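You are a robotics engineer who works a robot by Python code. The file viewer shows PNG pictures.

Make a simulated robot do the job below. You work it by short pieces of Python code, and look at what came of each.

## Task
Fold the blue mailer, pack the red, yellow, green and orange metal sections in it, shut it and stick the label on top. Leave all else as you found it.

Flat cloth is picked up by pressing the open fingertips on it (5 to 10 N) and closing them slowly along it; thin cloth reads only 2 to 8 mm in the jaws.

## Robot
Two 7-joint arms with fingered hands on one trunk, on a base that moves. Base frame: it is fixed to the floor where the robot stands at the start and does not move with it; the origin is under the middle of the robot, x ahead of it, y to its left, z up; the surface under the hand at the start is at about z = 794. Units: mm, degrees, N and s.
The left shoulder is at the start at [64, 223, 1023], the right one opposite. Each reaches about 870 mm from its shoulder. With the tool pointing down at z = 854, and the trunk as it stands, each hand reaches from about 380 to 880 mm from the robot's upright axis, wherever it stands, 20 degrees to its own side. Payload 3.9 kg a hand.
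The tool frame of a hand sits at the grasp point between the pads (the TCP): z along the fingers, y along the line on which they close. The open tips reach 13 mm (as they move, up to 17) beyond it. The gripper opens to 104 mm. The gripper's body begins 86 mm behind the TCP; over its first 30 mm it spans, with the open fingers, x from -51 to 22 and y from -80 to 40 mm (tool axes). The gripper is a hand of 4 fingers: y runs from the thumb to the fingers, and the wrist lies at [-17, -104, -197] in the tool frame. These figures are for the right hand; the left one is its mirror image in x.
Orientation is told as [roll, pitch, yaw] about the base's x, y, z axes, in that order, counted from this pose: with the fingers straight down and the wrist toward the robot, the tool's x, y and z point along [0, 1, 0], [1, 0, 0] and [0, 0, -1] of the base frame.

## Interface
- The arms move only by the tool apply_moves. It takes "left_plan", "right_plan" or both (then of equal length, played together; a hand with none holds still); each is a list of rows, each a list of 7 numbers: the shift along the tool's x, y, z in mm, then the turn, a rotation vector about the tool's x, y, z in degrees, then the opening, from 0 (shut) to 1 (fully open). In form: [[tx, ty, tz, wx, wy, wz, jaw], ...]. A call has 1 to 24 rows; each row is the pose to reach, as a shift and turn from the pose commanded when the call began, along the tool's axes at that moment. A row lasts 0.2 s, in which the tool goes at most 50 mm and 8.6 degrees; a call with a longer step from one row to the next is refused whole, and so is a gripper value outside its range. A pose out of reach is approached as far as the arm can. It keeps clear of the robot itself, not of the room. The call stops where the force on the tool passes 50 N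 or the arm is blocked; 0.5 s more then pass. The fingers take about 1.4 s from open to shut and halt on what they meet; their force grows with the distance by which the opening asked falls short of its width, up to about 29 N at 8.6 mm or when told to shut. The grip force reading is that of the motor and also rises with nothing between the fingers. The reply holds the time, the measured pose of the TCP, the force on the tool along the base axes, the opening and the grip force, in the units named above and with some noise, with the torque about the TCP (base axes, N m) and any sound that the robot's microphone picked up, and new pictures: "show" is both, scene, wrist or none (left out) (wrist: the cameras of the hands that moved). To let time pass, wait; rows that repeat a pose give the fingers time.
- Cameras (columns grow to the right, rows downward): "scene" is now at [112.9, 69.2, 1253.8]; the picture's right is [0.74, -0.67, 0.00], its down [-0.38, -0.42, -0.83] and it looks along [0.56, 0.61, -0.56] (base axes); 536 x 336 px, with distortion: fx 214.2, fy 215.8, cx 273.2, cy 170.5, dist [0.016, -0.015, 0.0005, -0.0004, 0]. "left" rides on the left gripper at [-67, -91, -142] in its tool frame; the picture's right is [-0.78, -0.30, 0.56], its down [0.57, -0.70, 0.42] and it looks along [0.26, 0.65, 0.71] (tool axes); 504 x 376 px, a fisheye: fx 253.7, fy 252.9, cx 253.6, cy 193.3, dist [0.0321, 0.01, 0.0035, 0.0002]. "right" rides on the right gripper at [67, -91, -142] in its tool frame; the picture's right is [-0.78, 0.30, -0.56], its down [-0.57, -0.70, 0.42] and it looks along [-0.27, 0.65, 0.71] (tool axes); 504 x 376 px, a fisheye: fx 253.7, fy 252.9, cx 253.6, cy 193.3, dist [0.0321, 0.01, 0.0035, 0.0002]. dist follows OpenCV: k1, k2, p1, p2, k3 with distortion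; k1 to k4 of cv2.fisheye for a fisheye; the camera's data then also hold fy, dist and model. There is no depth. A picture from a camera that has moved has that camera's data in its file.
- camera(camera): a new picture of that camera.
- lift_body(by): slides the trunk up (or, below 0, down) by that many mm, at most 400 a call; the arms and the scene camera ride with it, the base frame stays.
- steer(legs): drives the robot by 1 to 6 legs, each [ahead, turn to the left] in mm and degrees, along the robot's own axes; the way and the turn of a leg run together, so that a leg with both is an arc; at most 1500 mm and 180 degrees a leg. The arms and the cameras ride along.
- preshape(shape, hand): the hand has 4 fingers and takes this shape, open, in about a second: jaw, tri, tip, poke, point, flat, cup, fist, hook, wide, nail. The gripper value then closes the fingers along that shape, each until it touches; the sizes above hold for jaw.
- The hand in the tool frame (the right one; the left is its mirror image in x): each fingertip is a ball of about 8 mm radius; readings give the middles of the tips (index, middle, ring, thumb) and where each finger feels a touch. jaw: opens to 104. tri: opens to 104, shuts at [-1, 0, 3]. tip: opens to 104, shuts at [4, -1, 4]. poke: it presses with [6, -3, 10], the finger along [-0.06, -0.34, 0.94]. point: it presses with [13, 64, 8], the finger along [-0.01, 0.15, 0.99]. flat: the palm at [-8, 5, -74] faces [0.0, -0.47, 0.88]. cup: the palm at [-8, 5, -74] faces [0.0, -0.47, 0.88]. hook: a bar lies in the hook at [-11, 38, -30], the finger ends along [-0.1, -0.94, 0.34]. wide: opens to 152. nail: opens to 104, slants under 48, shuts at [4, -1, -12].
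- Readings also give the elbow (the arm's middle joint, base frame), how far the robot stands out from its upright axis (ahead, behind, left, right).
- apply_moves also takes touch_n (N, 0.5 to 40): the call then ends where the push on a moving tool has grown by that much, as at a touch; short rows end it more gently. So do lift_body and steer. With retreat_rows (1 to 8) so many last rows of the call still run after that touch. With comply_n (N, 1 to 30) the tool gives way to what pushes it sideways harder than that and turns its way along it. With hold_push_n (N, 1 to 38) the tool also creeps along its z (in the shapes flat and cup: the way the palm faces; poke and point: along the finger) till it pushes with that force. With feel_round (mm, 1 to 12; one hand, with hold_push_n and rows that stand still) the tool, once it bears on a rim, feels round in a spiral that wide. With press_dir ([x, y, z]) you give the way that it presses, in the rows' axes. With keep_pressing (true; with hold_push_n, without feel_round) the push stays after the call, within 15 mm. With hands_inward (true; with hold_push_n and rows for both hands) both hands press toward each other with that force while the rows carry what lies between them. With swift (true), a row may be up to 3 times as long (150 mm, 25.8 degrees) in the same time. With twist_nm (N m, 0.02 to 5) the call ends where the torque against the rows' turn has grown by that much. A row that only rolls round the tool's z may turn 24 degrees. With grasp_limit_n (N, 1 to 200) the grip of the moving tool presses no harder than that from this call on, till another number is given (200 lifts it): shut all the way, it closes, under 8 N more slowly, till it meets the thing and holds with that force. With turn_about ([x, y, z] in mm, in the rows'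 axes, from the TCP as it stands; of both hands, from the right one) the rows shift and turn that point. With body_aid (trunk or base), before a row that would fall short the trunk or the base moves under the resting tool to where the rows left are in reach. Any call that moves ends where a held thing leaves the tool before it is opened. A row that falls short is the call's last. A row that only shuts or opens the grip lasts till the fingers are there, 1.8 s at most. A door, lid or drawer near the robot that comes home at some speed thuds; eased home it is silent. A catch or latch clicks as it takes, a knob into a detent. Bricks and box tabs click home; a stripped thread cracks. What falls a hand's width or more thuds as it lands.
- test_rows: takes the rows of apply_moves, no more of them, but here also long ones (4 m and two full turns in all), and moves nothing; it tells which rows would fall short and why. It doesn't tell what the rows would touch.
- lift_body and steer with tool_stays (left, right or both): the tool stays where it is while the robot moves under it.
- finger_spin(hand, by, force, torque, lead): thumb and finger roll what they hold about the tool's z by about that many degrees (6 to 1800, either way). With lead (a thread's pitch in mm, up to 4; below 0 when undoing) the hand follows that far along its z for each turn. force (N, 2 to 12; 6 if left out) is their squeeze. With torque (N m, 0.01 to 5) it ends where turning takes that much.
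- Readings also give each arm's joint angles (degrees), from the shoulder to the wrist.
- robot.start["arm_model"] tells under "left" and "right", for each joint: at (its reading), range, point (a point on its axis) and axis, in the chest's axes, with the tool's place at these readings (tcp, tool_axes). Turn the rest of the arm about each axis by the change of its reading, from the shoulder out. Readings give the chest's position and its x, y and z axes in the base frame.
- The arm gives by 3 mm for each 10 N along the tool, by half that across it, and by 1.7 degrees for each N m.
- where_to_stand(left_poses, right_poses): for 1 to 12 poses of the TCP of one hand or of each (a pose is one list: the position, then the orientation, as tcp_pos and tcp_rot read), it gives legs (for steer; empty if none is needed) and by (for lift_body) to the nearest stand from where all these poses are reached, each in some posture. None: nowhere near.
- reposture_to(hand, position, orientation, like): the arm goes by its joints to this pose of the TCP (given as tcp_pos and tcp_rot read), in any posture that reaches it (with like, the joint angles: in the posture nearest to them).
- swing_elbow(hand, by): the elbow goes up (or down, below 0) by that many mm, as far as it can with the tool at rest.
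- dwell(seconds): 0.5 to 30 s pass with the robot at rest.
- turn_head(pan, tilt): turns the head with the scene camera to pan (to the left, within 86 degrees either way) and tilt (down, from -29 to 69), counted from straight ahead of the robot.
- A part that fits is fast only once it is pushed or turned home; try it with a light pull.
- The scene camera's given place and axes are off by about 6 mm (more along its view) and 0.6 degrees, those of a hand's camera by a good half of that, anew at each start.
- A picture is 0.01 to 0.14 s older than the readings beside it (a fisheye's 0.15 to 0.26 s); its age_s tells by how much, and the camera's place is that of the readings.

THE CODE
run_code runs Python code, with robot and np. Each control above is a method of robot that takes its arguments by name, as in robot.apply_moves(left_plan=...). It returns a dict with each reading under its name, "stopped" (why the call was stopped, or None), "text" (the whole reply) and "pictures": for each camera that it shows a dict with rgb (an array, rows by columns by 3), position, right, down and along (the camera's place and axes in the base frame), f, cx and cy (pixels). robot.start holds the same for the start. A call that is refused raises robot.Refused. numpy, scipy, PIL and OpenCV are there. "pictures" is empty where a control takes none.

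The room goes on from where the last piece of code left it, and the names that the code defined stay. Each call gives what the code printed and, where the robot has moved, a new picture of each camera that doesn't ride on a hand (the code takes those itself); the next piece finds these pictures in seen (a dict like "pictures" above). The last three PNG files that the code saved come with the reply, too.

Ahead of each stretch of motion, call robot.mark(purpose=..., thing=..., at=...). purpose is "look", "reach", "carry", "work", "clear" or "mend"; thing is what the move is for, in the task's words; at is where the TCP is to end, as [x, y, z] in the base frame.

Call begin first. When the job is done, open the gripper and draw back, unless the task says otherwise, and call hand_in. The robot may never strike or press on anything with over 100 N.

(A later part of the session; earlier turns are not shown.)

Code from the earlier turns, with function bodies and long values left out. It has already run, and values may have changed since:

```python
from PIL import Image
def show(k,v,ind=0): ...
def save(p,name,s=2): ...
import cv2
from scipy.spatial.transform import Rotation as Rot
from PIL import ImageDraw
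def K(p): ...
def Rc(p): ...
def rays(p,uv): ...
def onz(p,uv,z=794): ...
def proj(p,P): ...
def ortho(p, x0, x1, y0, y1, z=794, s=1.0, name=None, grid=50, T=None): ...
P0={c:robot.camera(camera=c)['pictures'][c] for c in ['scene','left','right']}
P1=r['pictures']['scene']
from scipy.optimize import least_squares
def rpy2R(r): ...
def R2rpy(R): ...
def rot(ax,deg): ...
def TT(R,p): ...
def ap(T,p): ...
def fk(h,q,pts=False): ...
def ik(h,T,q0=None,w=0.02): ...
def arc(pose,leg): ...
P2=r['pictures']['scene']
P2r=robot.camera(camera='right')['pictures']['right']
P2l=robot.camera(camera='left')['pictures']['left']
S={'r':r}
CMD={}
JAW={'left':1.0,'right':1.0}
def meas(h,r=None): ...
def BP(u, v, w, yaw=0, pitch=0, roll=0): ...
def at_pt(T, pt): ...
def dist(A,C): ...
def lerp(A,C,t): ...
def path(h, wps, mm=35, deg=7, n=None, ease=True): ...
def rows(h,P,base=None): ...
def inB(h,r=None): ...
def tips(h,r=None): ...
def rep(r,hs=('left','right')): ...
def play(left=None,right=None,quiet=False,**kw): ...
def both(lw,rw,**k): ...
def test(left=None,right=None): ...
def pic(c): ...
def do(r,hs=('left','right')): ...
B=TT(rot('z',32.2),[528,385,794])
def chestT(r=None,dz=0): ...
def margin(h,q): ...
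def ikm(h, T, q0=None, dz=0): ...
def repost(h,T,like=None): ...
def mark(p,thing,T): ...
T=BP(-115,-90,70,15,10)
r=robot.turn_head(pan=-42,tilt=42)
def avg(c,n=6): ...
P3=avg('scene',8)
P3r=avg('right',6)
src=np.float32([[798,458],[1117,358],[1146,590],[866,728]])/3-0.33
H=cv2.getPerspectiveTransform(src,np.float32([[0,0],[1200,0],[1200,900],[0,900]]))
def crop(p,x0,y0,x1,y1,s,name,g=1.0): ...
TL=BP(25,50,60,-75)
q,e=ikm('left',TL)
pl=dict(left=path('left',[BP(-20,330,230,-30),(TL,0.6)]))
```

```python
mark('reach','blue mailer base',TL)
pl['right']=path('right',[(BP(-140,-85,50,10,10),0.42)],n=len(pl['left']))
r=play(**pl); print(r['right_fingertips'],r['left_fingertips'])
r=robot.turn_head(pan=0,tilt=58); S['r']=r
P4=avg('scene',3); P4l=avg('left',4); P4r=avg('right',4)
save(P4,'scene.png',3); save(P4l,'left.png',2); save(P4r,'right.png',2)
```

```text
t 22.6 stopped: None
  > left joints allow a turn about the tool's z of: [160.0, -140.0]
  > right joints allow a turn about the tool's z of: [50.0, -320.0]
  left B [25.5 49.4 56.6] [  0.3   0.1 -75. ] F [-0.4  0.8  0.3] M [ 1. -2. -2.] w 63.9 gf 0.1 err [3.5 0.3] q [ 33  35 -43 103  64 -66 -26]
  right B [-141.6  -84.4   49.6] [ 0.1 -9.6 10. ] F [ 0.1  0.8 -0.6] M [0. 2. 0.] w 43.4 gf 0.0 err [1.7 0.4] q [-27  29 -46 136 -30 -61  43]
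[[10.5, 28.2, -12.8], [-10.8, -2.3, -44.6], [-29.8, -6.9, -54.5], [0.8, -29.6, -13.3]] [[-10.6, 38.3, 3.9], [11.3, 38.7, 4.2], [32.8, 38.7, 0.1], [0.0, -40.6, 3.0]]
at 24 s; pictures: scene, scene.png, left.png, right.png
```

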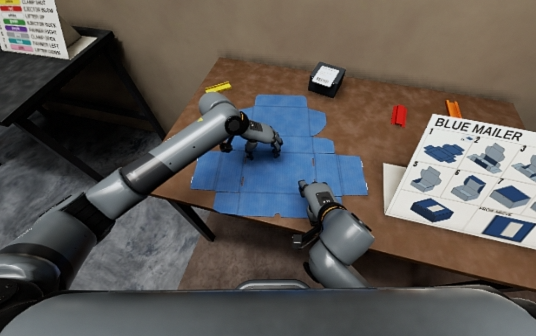

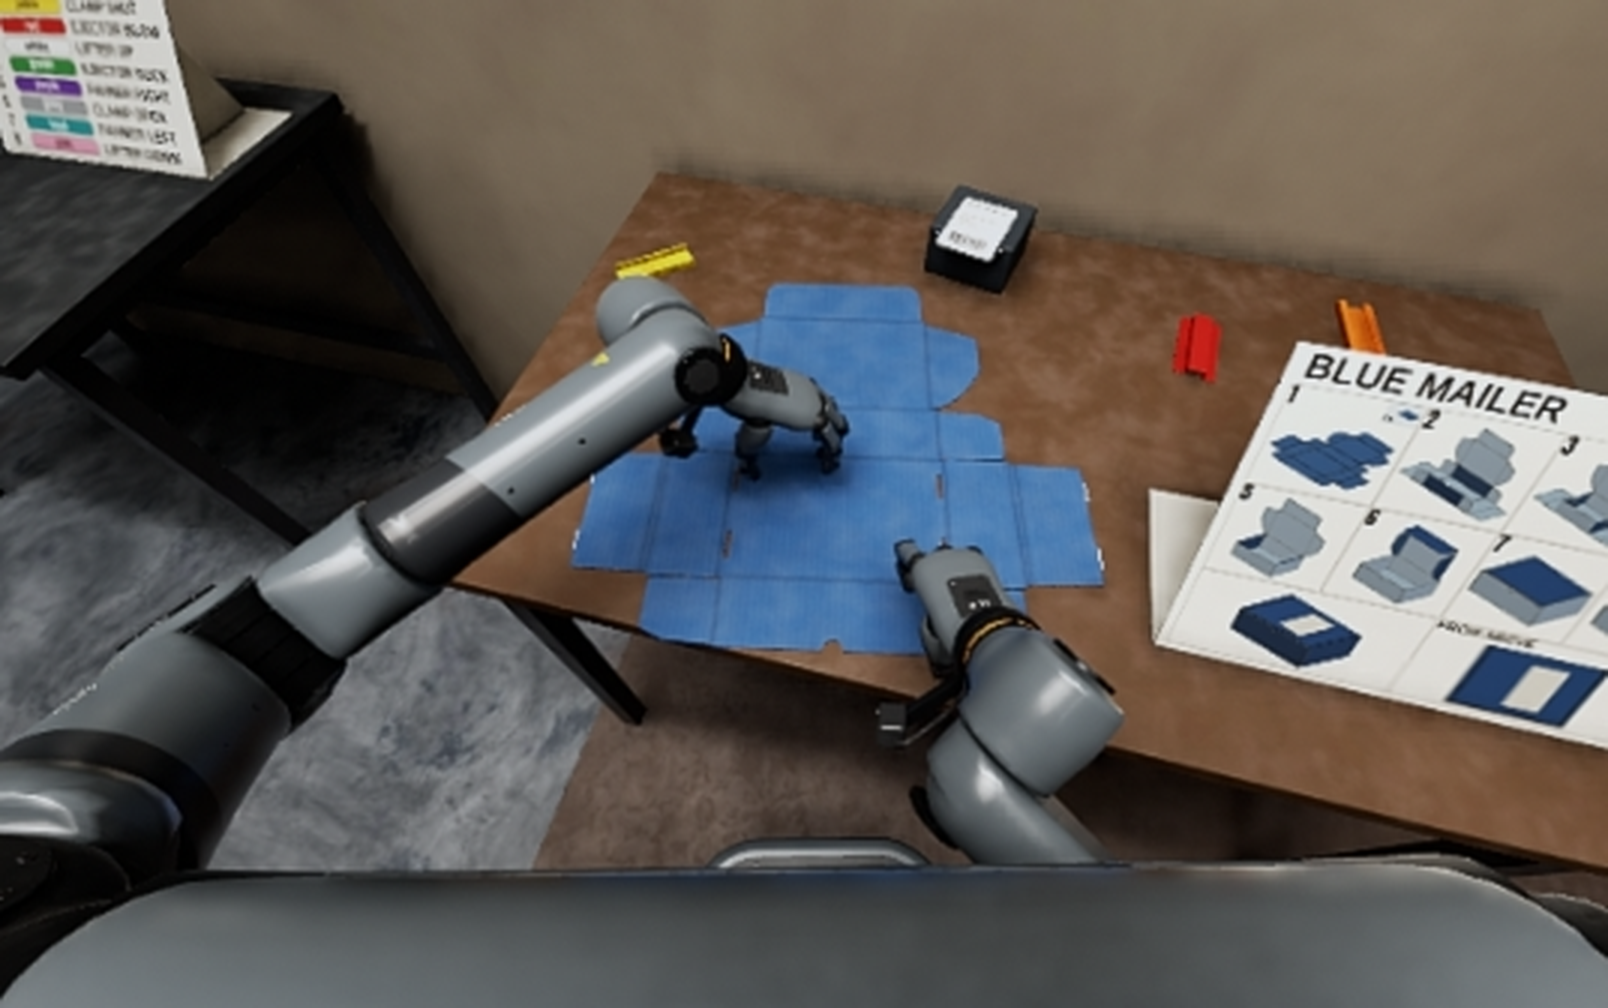

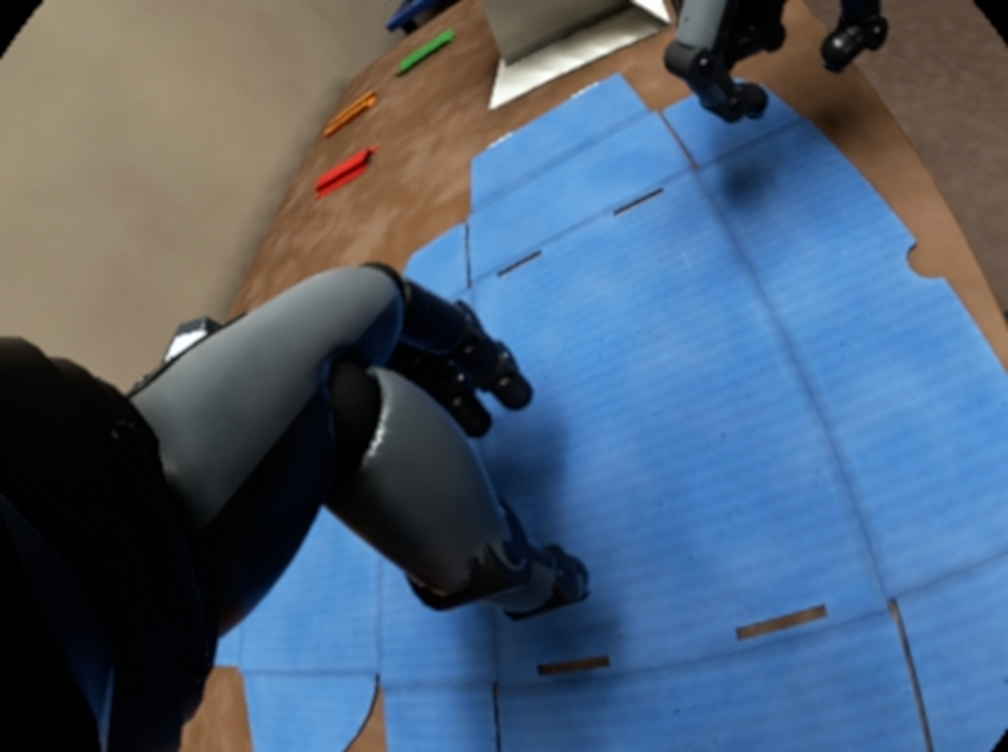

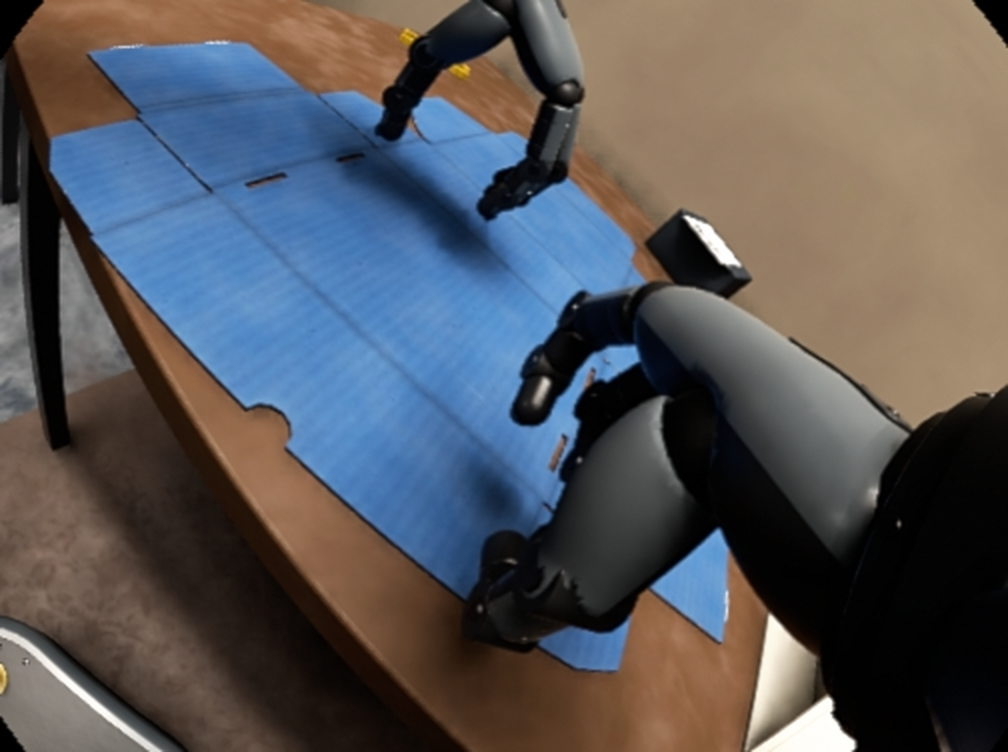

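```python
P4l=avg('left',8)
crop(P4l,320,0,460,80,9,'c.png',0.5)
ortho(P4l,-180,180,-310,310,z=2,s=2,name='o2.png',grid=20,T=B)
ortho(P4r,-180,180,-310,310,z=2,s=2,name='o3.png',grid=20,T=B)
print(proj(P4l,ap(meas('right'),S['r']['right_fingertips'])))
print(proj(P4r,ap(meas('right'),S['r']['right_fingertips'])))
```

```text
[[375.5  48.6]
 [383.8  -1.9]
 [373.2 -17.2]
 [418.5  24.9]]
[[262.5 199.6]
 [307.2 234.7]
 [339.6 251.7]
 [248.9 276.5]]
at 24 s; pictures: c.png, o2.png, o3.png
```

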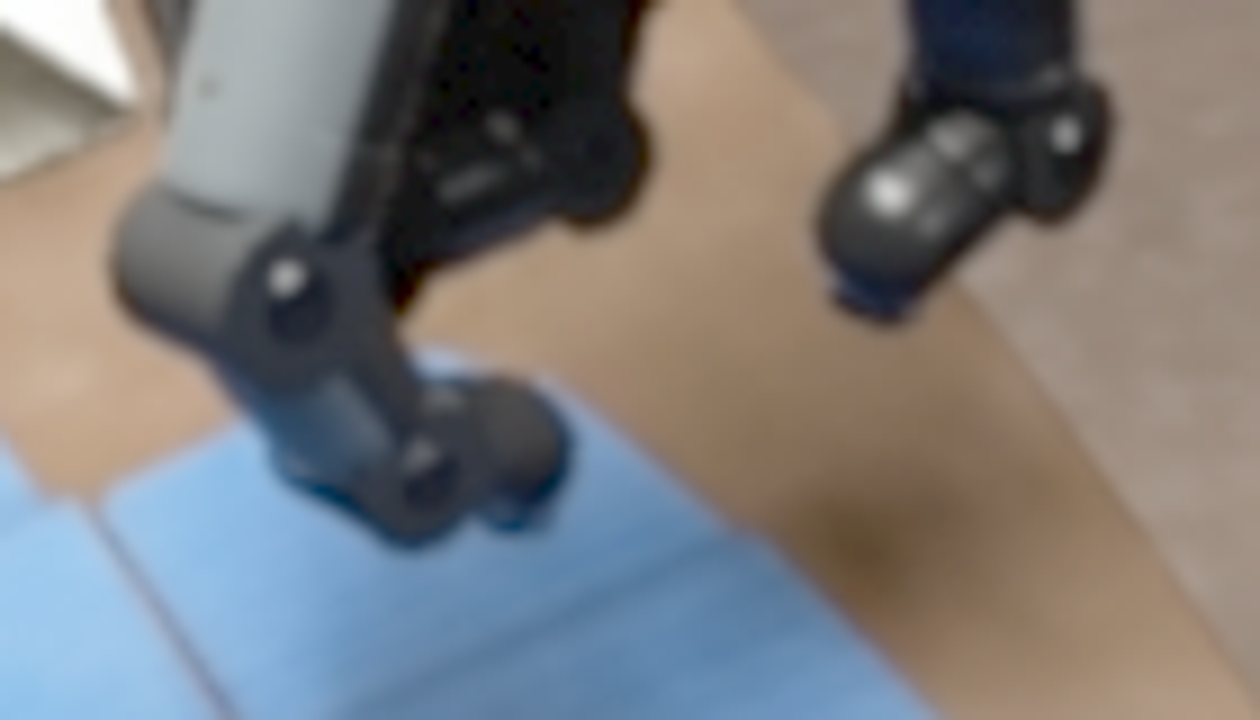

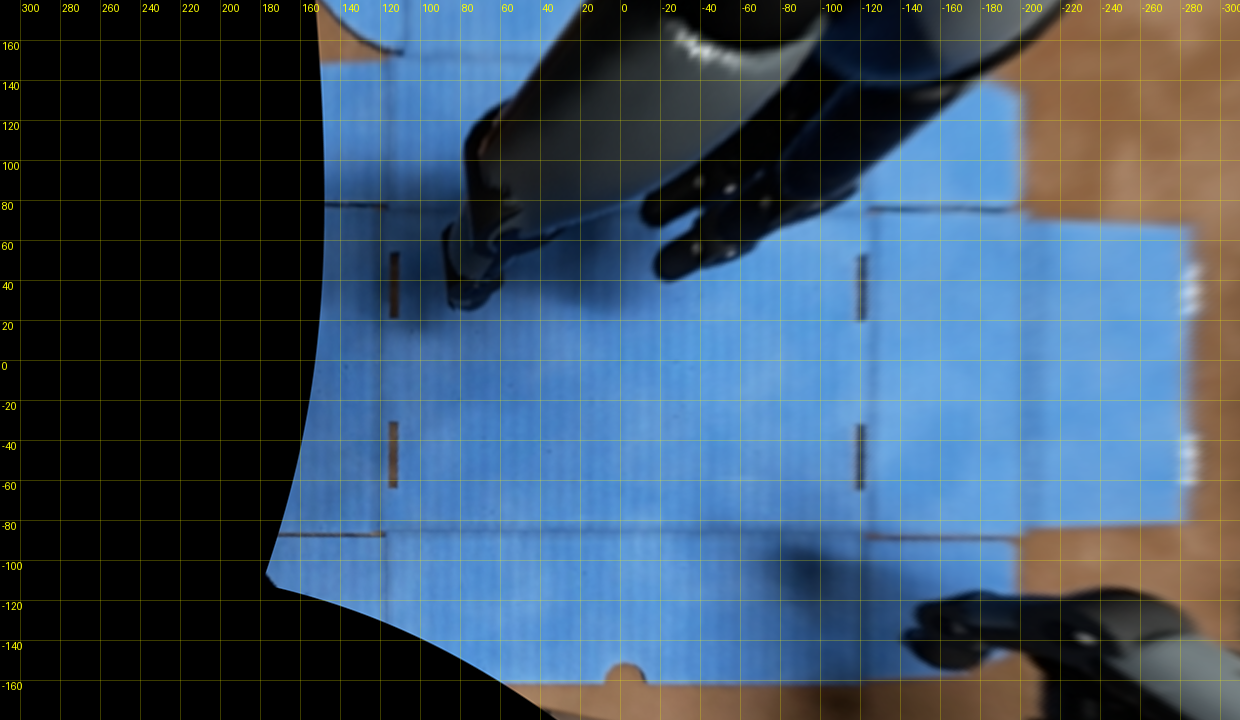

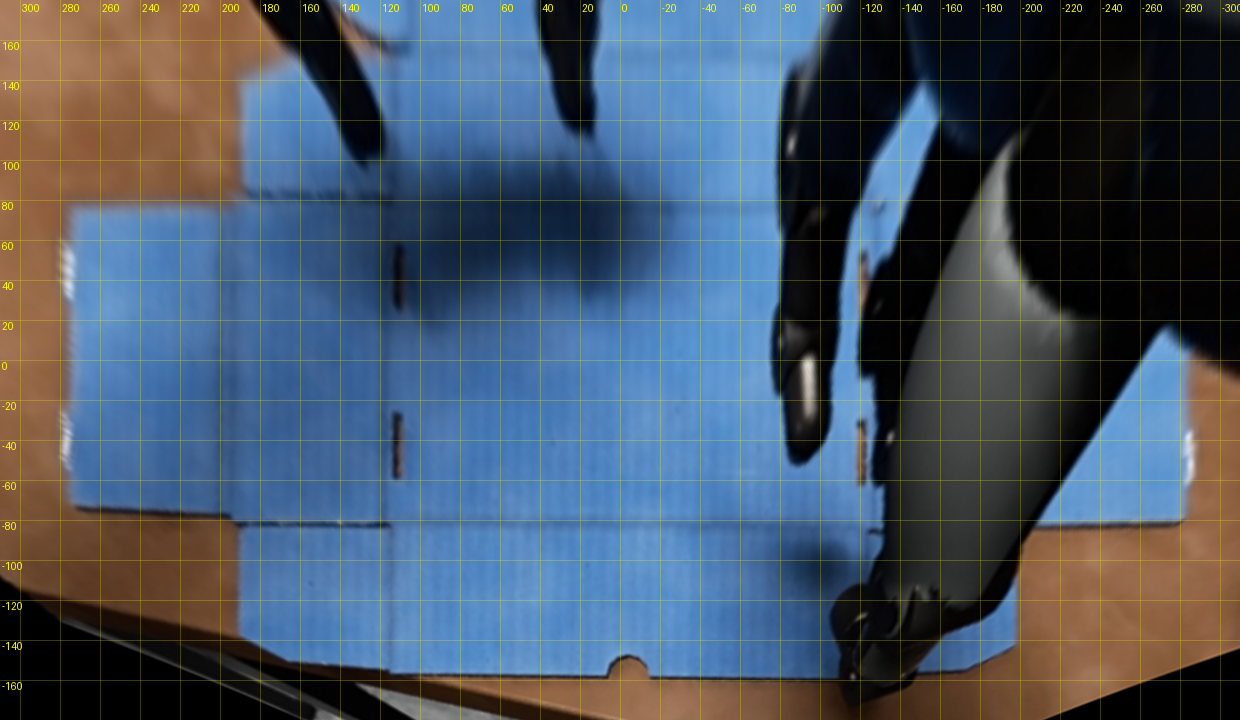

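```python
half=[(-157,0),(-157,10.5),(-157,120),(-154.5,172),(-141,196),(-83.5,196),(-83.5,122),(-81.5,122),(-80.5,201),(-78,201),(-76,281),(76,281),(78,201),(80.5,201),(81.5,122),(83.5,122),(83.5,196),(141,196),(154.5,172),(157,113),(159,115),(170,136),(186,155),(205,169),(228,180),(286,180),(308,113),(316,113),(316,109),(368,109),(380,104),(385,92),(385,0)]
def tmpl(s=2,x0=-200,x1=420,y0=-320,y1=320):
    k=4; im=Image.new('L',(int((y1-y0)*s*k),int((x1-x0)*s*k)),0); d=ImageDraw.Draw(im)
    f=lambda u,v:((y1-v)*s*k,(x1-u)*s*k)
    d.polygon([f(u,v) for u,v in half]+[f(u,-v) for u,v in half[::-1]],fill=255)
    d.ellipse([f(-146.5,10.5),f(-167.5,-10.5)],fill=0)
    for a in (1,-1):
        for b in (1,-1): d.rectangle([f(a*42.5+16.5,b*117+2.3),f(a*42.5-16.5,b*117-2.3)],fill=0)
    return np.array(im.resize((im.width//k,im.height//k),Image.BOX),np.float32)/255
TM=tmpl()
FE=[(-152,0)]+[(u,b*v) for b in (1,-1) for u,v in [(42.5,117),(-42.5,117),(-76,281),(76,281),(-82,198),(82,198),(-146,188),(146,188),(286,180),(380,102)]]
def blue(rgb):
    a=rgb.astype(np.float32); return np.clip(((a[...,2]-a[...,0])/(a.sum(-1)+30)+0.1)/0.38,0,1)
def feats(p,Bx):
    o=np.array(ortho(p,-200,420,-320,320,z=3,s=2,grid=0,T=Bx)); bl=blue(o); dark=(o.sum(-1)<45)
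    out=[]
    for i,(u,v) in enumerate(FE):
        r_,c_=int((420-u)*2),int((320-v)*2); R=44; W=24
        if min(r_,c_)<R+W or r_+R+W>bl.shape[0] or c_+R+W>bl.shape[1]: continue
        t=cv2.GaussianBlur(TM,(0,0),2)[r_-R:r_+R,c_-R:c_+R]
        m=cv2.matchTemplate(bl[r_-R-W:r_+R+W,c_-R-W:c_+R+W],t,cv2.TM_CCOEFF_NORMED)
        _,mx,_,(x,y)=cv2.minMaxLoc(m)
        if mx<(0.7 if abs(v)==117 else 0.93) or x in (0,2*W) or y in (0,2*W): continue
        if dark[r_-R+y-W:r_+R+y-W,c_-R+x-W:c_+R+x-W].mean()>0.03: continue
        P=ap(Bx,[u-(y-W)/2,v-(x-W)/2,3]); out.append((i,proj(p,P)[0]))
    return out
Bx=B@TT(np.eye(3),[-3,-2,0])
VIEWS=[('scene',P0['scene'],0),('scene',P1,0),('left',P0['left'],0),('right',P0['right'],0),('scene',P2,1),('right',P2r,1),('left',P2l,1),('scene',P3,1),('right',P3r,1),('scene',P4,1),('left',P4l,1),('right',P4r,1)]
OB=[feats(p,Bx) for c,p,g in VIEWS]; print([len(o) for o in OB])
def corr(p,e):
    q=dict(p); R=Rc(p); q['position']=np.array(p['position'])+R@e[:3]; R2=R@Rot.from_rotvec(np.radians(e[3:])).as_matrix()
    q['right'],q['down'],q['along']=R2.T; return q
CI={'scene':0,'left':1,'right':2}
def unpack(x): return x[:18].reshape(3,6),x[18:22],x[22:25],x[25:].reshape(-1,2)
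def res(x):
    E,bp,od,F=unpack(x); out=[]
    for (c,p,g),ob in zip(VIEWS,OB):
        if not ob: continue
        b=bp[:3]+(od if g==0 else 0); T=Bx@TT(rot('z',b[2]+1e-9),[b[0],b[1],bp[3]])
        idx=[i for i,_ in ob]; P=ap(T,np.c_[np.array(FE)[idx]+F[idx],np.full(len(idx),3)])
        out.append(((proj(corr(p,E[CI[c]]),P)-np.array([u for _,u in ob]))/0.5).ravel())
    sig=np.array([[5,5,6,.5,.5,.5],[3,3,3,.35,.35,.35],[3,3,3,.35,.35,.35]])
    return np.r_[np.concatenate(out),(E/sig).ravel(),od/[3,3,.3],bp[3]/4,F.ravel()/1.5]
s=least_squares(res,np.zeros(25+2*len(FE)),loss='soft_l1')
E,bp,od,F=unpack(s.x); print(np.round(E,2).tolist(),bp,od,np.sqrt(np.mean(s.fun**2))); print(np.c_[FE,F])
```

```text
[19, 16, 13, 9, 17, 11, 11, 15, 11, 12, 9, 9]
[[0.76, -1.33, -1.59, -0.32, 0.46, 0.47], [-3.37, 2.09, -2.27, 0.17, 0.35, 0.03], [-2.45, -2.14, -5.23, -0.12, -0.11, -0.12]] [-1.   0.  -0.6 -1.1] [0.4 0.1 0. ] 0.6508450650388352
[[-152.     0.    -0.3   -0.2]
 [  42.5  117.    -0.5    0.5]
 [ -42.5  117.    -0.4    0.5]
 [ -76.   281.     1.5    1.7]
 [  76.   281.    -0.5    2.2]
 [ -82.   198.     0.1    1.1]
 [  82.   198.     0.4    1.1]
 [-146.   188.     0.7    0.7]
 [ 146.   188.    -1.4    0.7]
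 [ 286.   180.    -0.1    0.2]
 [ 380.   102.     0.5   -1.3]
 [  42.5 -117.    -0.7   -0.5]
 [ -42.5 -117.    -0.5   -0.1]
 [ -76.  -281.     1.4   -2. ]
 [  76.  -281.    -0.4   -1.9]
 [ -82.  -198.     0.    -1.1]
 [  82.  -198.    -0.3   -1. ]
 [-146.  -188.     3.2   -1.1]
 [ 146.  -188.    -1.3   -0.7]
 [ 286.  -180.    -0.2   -0.3]
 [ 380.  -102.     0.7    1.3]]
at 24 s; pictures: none, as the robot has not moved
```

```python
B=Bx@TT(rot('z',bp[2]),[bp[0],bp[1],bp[3]]); print(B)
EE={c:E[i].copy() for c,i in CI.items()}
def pic(c): return corr(robot.camera(camera=c)['pictures'][c],EE[c])
Pl=avg('left',8)
# view in the right tool's y-z plane: up=-z, left=+y
def toolplane(p,h,x,name,s=8,g=0.5,rng=(-25,70,-70,70)):
    M=meas(h)@TT(np.array([[0,0,1.],[0,1,0],[-1,0,0]]),[x,0,0])
    q=dict(p); q['rgb']=(255*(p['rgb']/255.)**g).astype(np.uint8)
    return ortho(q,*rng,z=0,s=s,name=name,grid=10,T=M)
toolplane(Pl,'right',8,'o2.png'); toolplane(Pl,'right',0,'o3.png')
```

```text
[[  0.9  -0.5   0.  525.6]
 [  0.5   0.9   0.  381.2]
 [  0.    0.    1.  792.9]
 [  0.    0.    0.    1. ]]
at 24 s; pictures: o2.png, o3.png
```

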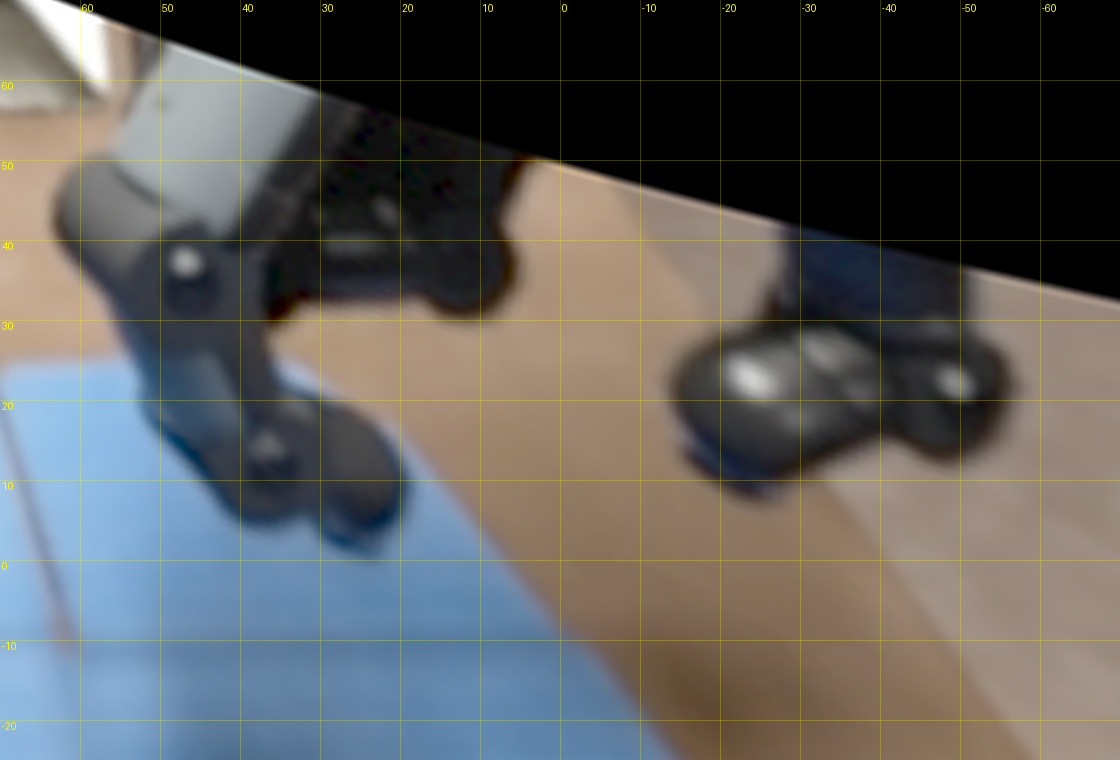

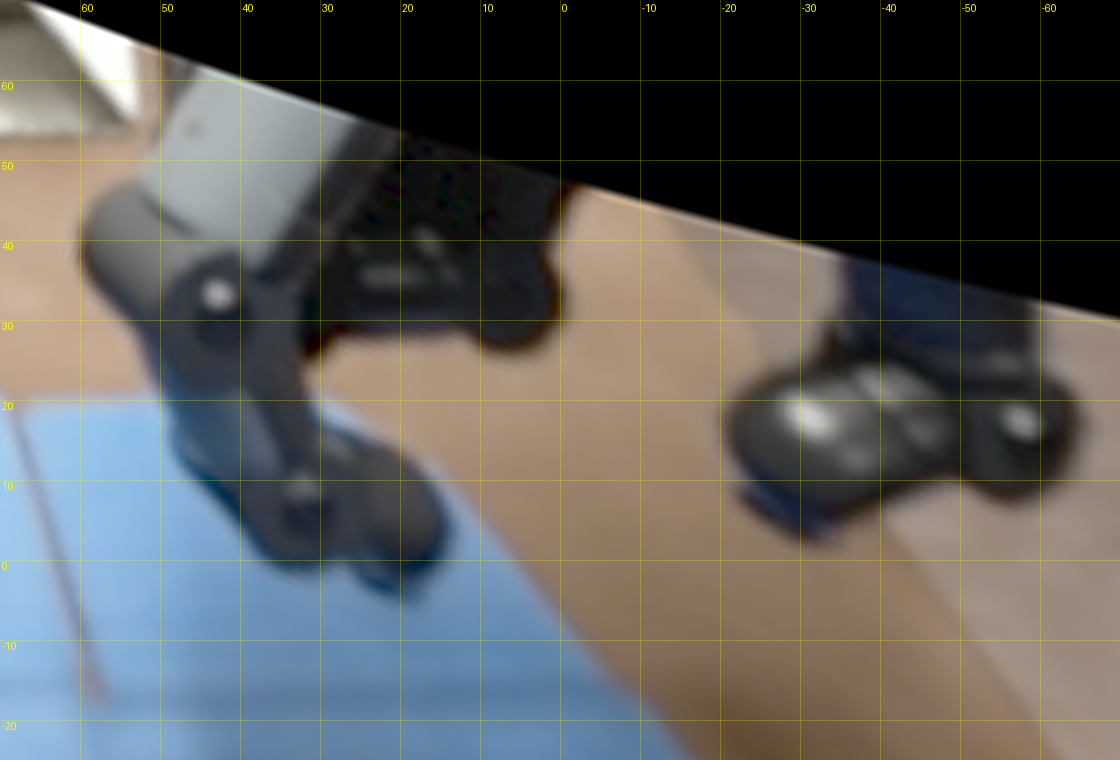

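```python
def sync(*hs):
    r=robot.camera(camera='scene')
    if 'left_tcp_pos' in r: S['r']=r
    for h in hs: CMD[h]=meas(h)
sync('left','right')
TL=BP(5,50,22,-80); mark('reach','blue mailer base',TL)
th=np.array(S['r']['right_fingertips'][3])
TR=at_pt(BP(-171,-80,22,5,10),th)
play(**both([TL],[TR]))
r=play(left=path('left',[BP(5,50,8,-80)],mm=4,ease=False),touch_n=3)
print(tips('left'))
r=play(left=[(CMD['left'],JAW['left'])]*5,hold_push_n=12,keep_pressing=True)
print(tips('left'))
mark('reach','blue mailer front wall',TR)
r=play(right=path('right',[at_pt(BP(-171,-80,4,5,10),th)],mm=2.5,ease=False),touch_n=2)
print(tips('right'),r['right_fingertips'])
```

```text
t 24.9 stopped: None
  > left joints allow a turn about the tool's z of: [160.0, -130.0]
  > right joints allow a turn about the tool's z of: [40.0, -330.0]
  left B [ 6.3 51.9 21. ] [ -0.2  -0.2 -80.1] F [ 0.   0.4 -0.4] M [-3. -2.  3.] w 64.4 gf 0.0 err [2.6 0.3] q [ 30  36 -45 102  66 -64 -34]
  right B [-139.2  -78.5   13.8] [  0.1 -10.3   4.9] F [-0.4  0.1  0.4] M [-5.  2.  0.] w 43.4 gf 0.0 err [0.6 0.3] q [-30  24 -47 128 -39 -56  51]
t 26.1 stopped: stopped in row 4 (left hand): the force on the tool changed by as much as was asked; the commanded pose now lies on the row's line, as far along as the tool got
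  > left joints allow a turn about the tool's z of: [160.0, -130.0]
  > stopped in row 4 (left hand): the force on the tool changed by as much as was asked; the commanded pose now lies on the row's line, as far along as the tool got
  left B [ 6.8 51.  18.7] [ -0.2   0.  -80.1] F [-0.3  0.5  0.6] M [-1.  2.  1.] w 64.4 gf 0.0 err [0. 0.] q [ 30  35 -46 102  66 -64 -34]
[[ 2.9 11.4 14.8]
 [24.5 14.8 14.4]
 [45.7 18.5 18.5]
 [-0.2 91.  15.7]]
t 27.5 stopped: None
  > left_mean force: [-1.03, -0.39, 9.48]
  > left_still pressing with: 12
  > left_touch: [-, [9.8, 38.5, 12.1], -, [-3.3, -45.7, 11.8]]
  > right_mean force: [0.03, 0.03, 0.04]
  > left joints allow a turn about the tool's z of: [160.0, -130.0]
  left B [ 6.1 50.7 14.4] [  0.2  -0.2 -80.2] F [-1.8  1.  11.8] M [-1. -3.  0.] w 62.3 gf 0.0 err [0. 0.] q [ 30  35 -46 101  66 -63 -34]
[[ 2.2 11.1 10.6]
 [23.3 14.5 10.8]
 [45.  18.1 14.5]
 [-0.4 90.2 11.4]]
t 29.8 stopped: stopped in row 8 (right hand): the force on the tool changed by as much as was asked; the commanded pose now lies on the row's line, as far along as the tool got
  > left_still pressing with: 12
  > left_touch: [-, [10.7, 38.1, 13.0], -, [-4.0, -45.5, 11.3]]
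  > right joints allow a turn about the tool's z of: [40.0, -330.0]
  > stopped in row 8 (right hand): the force on the tool changed by as much as was asked; the commanded pose now lies on the row's line, as far along as the tool got
  right B [-140.2  -78.2    4.2] [ -0.2 -10.4   5.1] F [-0.1 -0.8 -0.2] M [-1. -2. -2.] w 43.6 gf 0.1 err [0. 0.] q [-30  23 -46 126 -40 -55  51]
[[-115.8  -65.4   21.8]
 [-149.5  -89.7   47.7]
 [-154.1 -109.2   56.6]
 [-172.9  -79.8   11.4]] [[10.5, 28.2, -12.8], [-10.8, -2.3, -44.6], [-29.8, -6.9, -54.5], [1.3, -30.9, -13.0]]
at 30 s; pictures: scene
```

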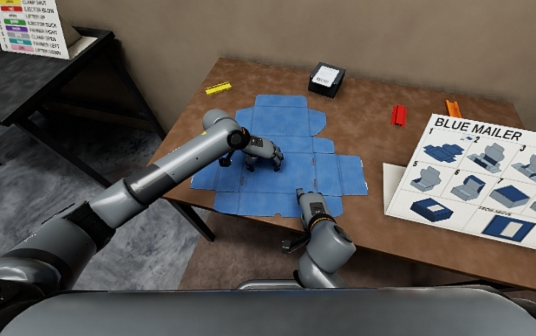

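```python
def sh(T,du=0,dv=0,dw=0):
    T=T.copy(); T[:3,3]+=B[:3,:3]@np.array([du,dv,dw],float); return T
mark('work','blue mailer front wall',sh(CMD['right'],14))
j=JAW['right']
r=play(right=[(CMD['right'],j)]*3+path('right',[sh(CMD['right'],13)],mm=2,ease=False)+[(sh(CMD['right'],13),j)],hold_push_n=3)
print(tips('right'),r['right_fingertips'])
Pl=avg('left',4); save(Pl,'left.png',2)
def zoom(p,P,name,hw=45,s=9,g=0.6,pts=None):
    u,v=np.round(proj(p,P)[0]).astype(int); H,W=p['rgb'].shape[:2]
    x0=int(np.clip(u-hw*1.3,0,W-2.6*hw)); y0=int(np.clip(v-hw,0,H-2*hw)); x1=int(x0+2.6*hw); y1=y0+2*hw
    a=(255*(p['rgb'][y0:y1,x0:x1]/255.)**g).astype(np.uint8); im=Image.fromarray(a).resize(((x1-x0)*s,(y1-y0)*s),Image.BICUBIC)
    if pts is not None:
        d=ImageDraw.Draw(im)
        for a,b in (proj(p,pts)-[x0-.5,y0-.5])*s: d.ellipse([a-3,b-3,a+3,b+3],outline=(255,0,0))
    im.save(name)
zoom(Pl,ap(B,tips('right')[3]),'c.png',pts=ap(B,tips('right')[[0,3]]))
```

```text
t 32.5 stopped: None
  > left_still pressing with: 12
  > left_touch: [-, [10.2, 39.5, 13.4], -, [-4.1, -45.1, 11.5]]
  > right_touch: [-, -, -, [-2.9, -28.2, -4.8]]
  > right joints allow a turn about the tool's z of: [40.0, -330.0]
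  right B [-128.1  -78.7    3.1] [  0.  -10.2   4.9] F [-4.9 -1.1  2. ] M [-4.  7.  0.] w 44.0 gf 0.1 err [0. 0.] q [-28  23 -45 125 -38 -55  50]
[[-103.6  -66.1   20.7]
 [-137.3  -90.4   46.6]
 [-141.9 -109.8   55.5]
 [-161.7  -81.3   10.4]] [[10.5, 28.2, -12.8], [-10.8, -2.3, -44.6], [-29.8, -6.9, -54.5], [0.3, -31.9, -13.2]]
at 33 s; pictures: scene, left.png, c.png
```

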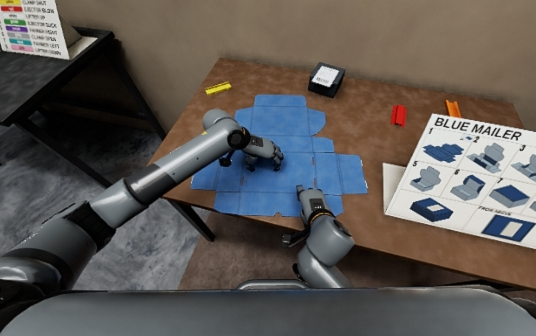

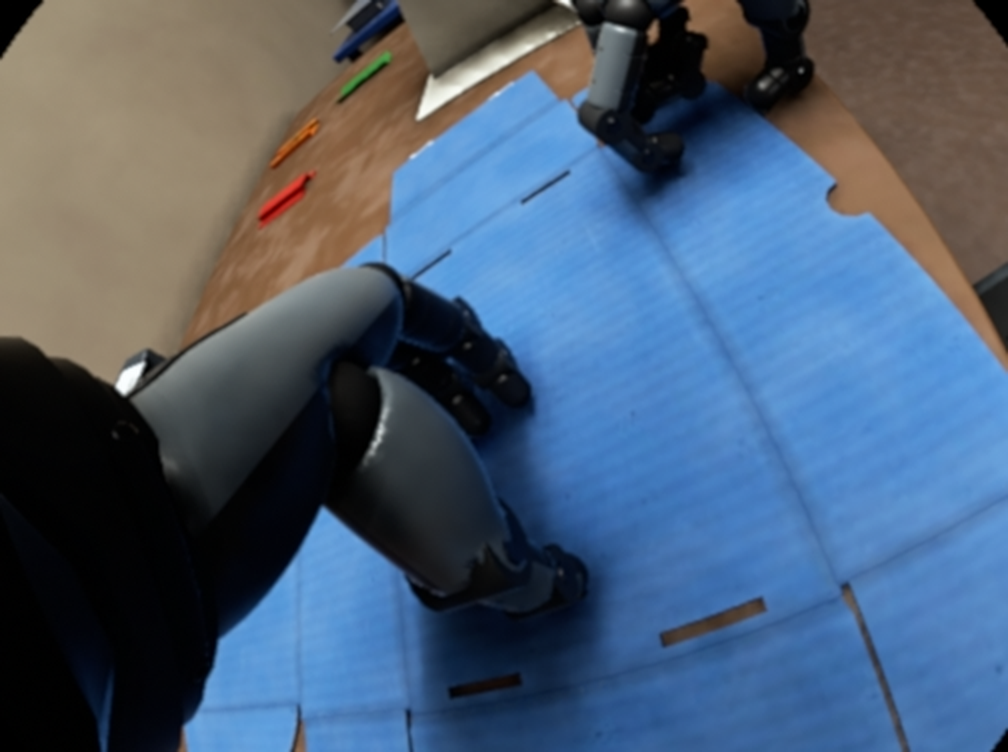

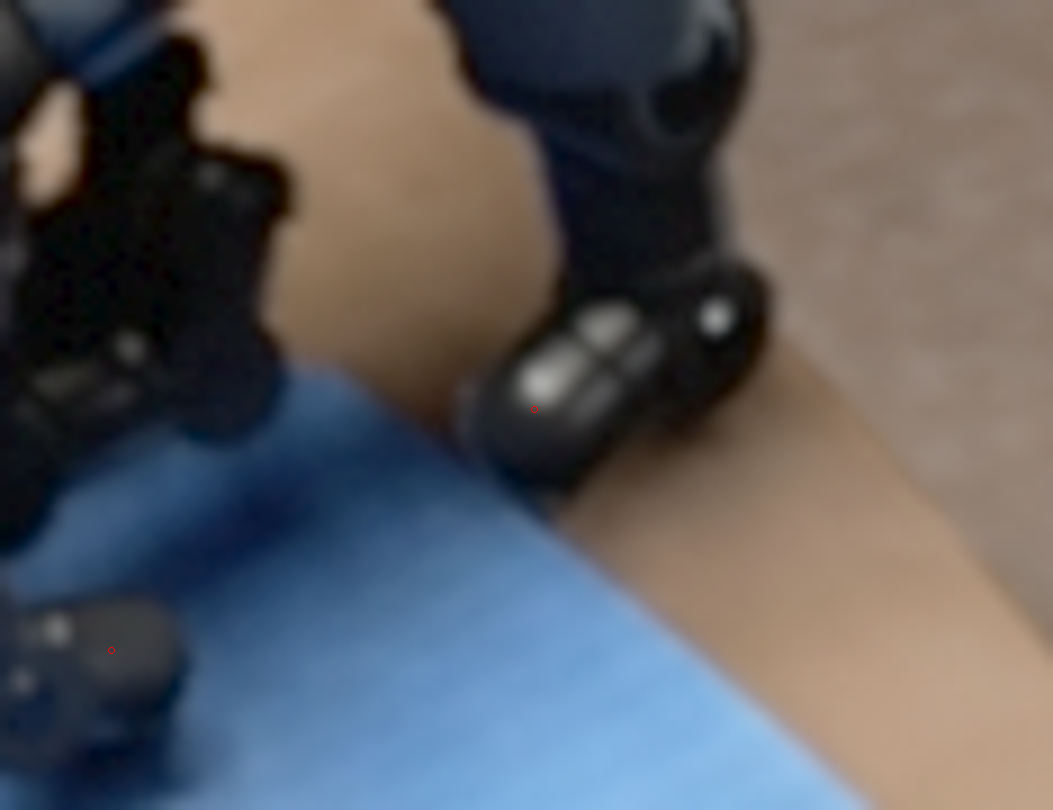

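```python
def arcpts(T0,th0,th1,R,n,dirn=(1,0),dR=0):
    # edge of a flap that folds toward dirn; shifts from T0
    out=[]
    for k in range(1,n+1):
        t=np.radians(th0+(th1-th0)*k/n); r=R+dR*min(1,k/2); t0=np.radians(th0)
        a=R*np.cos(t0)-r*np.cos(t); out.append(sh(T0,a*dirn[0],a*dirn[1],r*np.sin(t)-R*np.sin(t0)))
    return out
A=arcpts(CMD['right'],0,24,76.5,8,dR=-1.0)
mark('work','blue mailer front wall',A[-1])
r=play(right=[(T,j) for T in A]+[(A[-1],j)]*2)
print(tips('right'),r['right_fingertips'])
Pl=avg('left',3); save(Pl,'left.png',2)
zoom(Pl,ap(B,tips('right')[3]),'c.png',pts=ap(B,tips('right')[[0,3]]))
```

```text
t 35.7 stopped: None
  > left_mean force: [0.08, 0.9, 12.49]
  > left_still pressing with: 12
  > left_touch: [[-14.6, 35.3, 11.8], -, -, [-4.3, -41.3, 11.9]]
  > right_mean force: [0.29, -0.28, -0.11]
  > right joints allow a turn about the tool's z of: [40.0, -330.0]
  right B [-118.4  -80.6   33.4] [ -0.1 -10.3   5.1] F [ 0.1 -0.8  0.5] M [ 3. -1.  0.] w 42.5 gf 0.2 err [2.9 0.2] q [-26  22 -45 130 -34 -60  46]
[[ -94.   -67.8   51. ]
 [-127.6  -92.2   76.9]
 [-132.2 -111.6   85.8]
 [-150.3  -81.3   40.5]] [[10.5, 28.2, -12.8], [-10.8, -2.3, -44.6], [-29.8, -6.9, -54.5], [2.1, -30.1, -12.7]]
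at 36 s; pictures: scene, left.png, c.png
```

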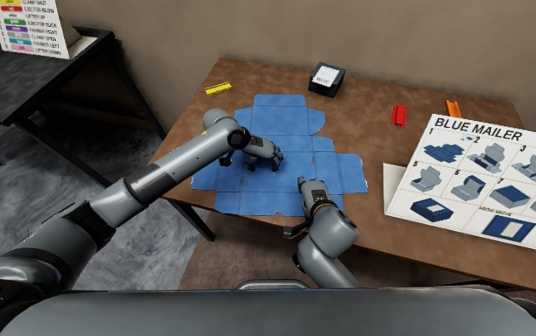

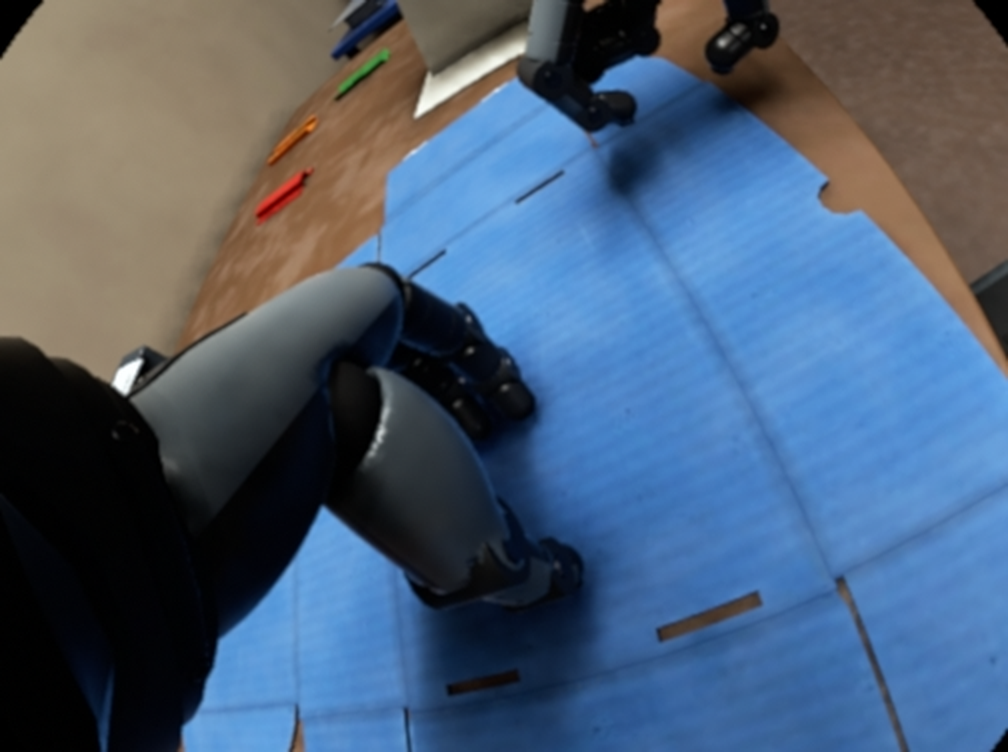

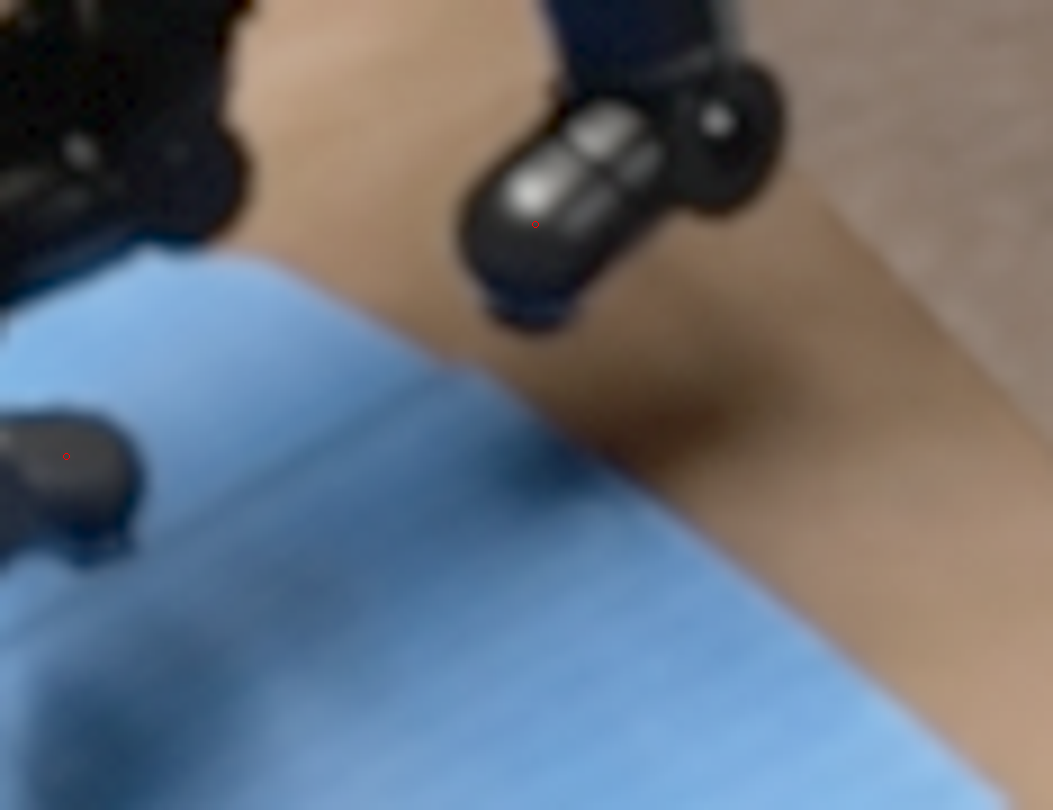

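```python
ANG=dict(front=0,back=0,lid=0,tuck=0,**{k+s_:0 for k in ['fe','be','side','roll','in','dust'] for s_ in 'LR'})
HZ=1.5
def hinge(pt,ax,a):
    R=rot(ax,a+1e-9); pt=np.array([pt[0],pt[1],HZ]); return TT(R,pt-R@pt)
def frames(A):
    Fm={'base':np.eye(4)}
    Fm['front']=hinge((-80.5,0),[0,1,0],A['front']); Fm['back']=hinge((80.5,0),[0,-1,0],A['back'])
    Fm['lid']=Fm['back']@hinge((157.5,0),[0,-1,0],A['lid']); Fm['tuck']=Fm['lid']@hinge((316,0),[0,-1,0],A['tuck'])
    for s_,g in (('L',1),('R',-1)):
        ax=[g,0,0]
        Fm['fe'+s_]=Fm['front']@hinge((0,120*g),ax,A['fe'+s_]); Fm['be'+s_]=Fm['back']@hinge((0,120*g),ax,A['be'+s_])
        Fm['side'+s_]=hinge((0,123.75*g),ax,A['side'+s_]); Fm['roll'+s_]=Fm['side'+s_]@hinge((0,201*g),ax,A['roll'+s_])
        Fm['in'+s_]=Fm['roll'+s_]@hinge((0,208*g),ax,A['in'+s_]); Fm['dust'+s_]=Fm['lid']@hinge((0,113*g),ax,A['dust'+s_])
    return Fm
POLY={'base':[(-80.5,-123.75),(80.5,-123.75),(80.5,123.75),(-80.5,123.75)],
 'front':[(-80.5,-120),(-157,-120),(-157,-10.5),(-149.6,-7.4),(-146.5,0),(-149.6,7.4),(-157,10.5),(-157,120),(-80.5,120)],
 'back':[(80.5,-120),(157.5,-120),(157.5,120),(80.5,120)],'lid':[(157.5,-113),(316,-113),(316,113),(157.5,113)],
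 'tuck':[(316,-108),(368,-108),(380,-103),(385,-91),(385,91),(380,103),(368,108),(316,108)]}
for s_,g in (('L',1),('R',-1)):
    f=lambda L:[(u,v*g) for u,v in L]
    POLY['fe'+s_]=f([(-83.5,120),(-155,120),(-153.5,172),(-140,197),(-83.5,197)]); POLY['be'+s_]=f([(83.5,120),(155,120),(153.5,172),(140,197),(83.5,197)])
    POLY['side'+s_]=f([(-81,123.75),(81,123.75),(81,201),(-81,201)]); POLY['roll'+s_]=f([(-78,201),(78,201),(78,208),(-78,208)])
    POLY['in'+s_]=f([(-77.5,208),(-75,282),(-55,282),(-54,287),(-31,287),(-30,282),(30,282),(31,287),(54,287),(55,282),(75,282),(77.5,208)])
    POLY['dust'+s_]=f([(159,113),(170,136),(186,155),(205,169),(228,180),(286,180),(308,113)])
def pt(name,u,v,A=None,w=HZ): return ap(frames(A or ANG)[name],[u,v,w])
def overlay(p,name,A=None,s=2,box=None,only=None,Bx=None,g=0.8,pts=None):
    A=A or ANG; Fm=frames(A); Bx=B if Bx is None else Bx
    H,W=p['rgb'].shape[:2]; x0,y0,x1,y1=box or (0,0,W,H)
    im=Image.fromarray((255*(p['rgb'][y0:y1,x0:x1]/255.)**g).astype(np.uint8)).resize(((x1-x0)*s,(y1-y0)*s),Image.BICUBIC); d=ImageDraw.Draw(im,'RGBA')
    for k,pl_ in POLY.items():
        if only is not None and k not in only: continue
        q=np.array(pl_+pl_[:1],float); q=np.concatenate([np.linspace(a,b,8) for a,b in zip(q[:-1],q[1:])])
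        P=ap(Bx@Fm[k],np.c_[q,np.full(len(q),HZ)]); uv=(proj(p,P)-[x0-.5,y0-.5])*s
        d.line([tuple(x) for x in uv],fill=(255,255,0,150) if k[:2] not in('fe','be','du') else (255,80,80,170),width=1)
    if pts is not None:
        for a,b in (proj(p,ap(Bx,pts))-[x0-.5,y0-.5])*s: d.ellipse([a-3,b-3,a+3,b+3],outline=(0,255,0))
    im.save(name)
Pr=avg('right',3)
ANG['front']=5
overlay(Pl,'left.png',s=3); overlay(Pr,'right.png',s=3)
```

```text
at 36 s; pictures: left.png, right.png
```

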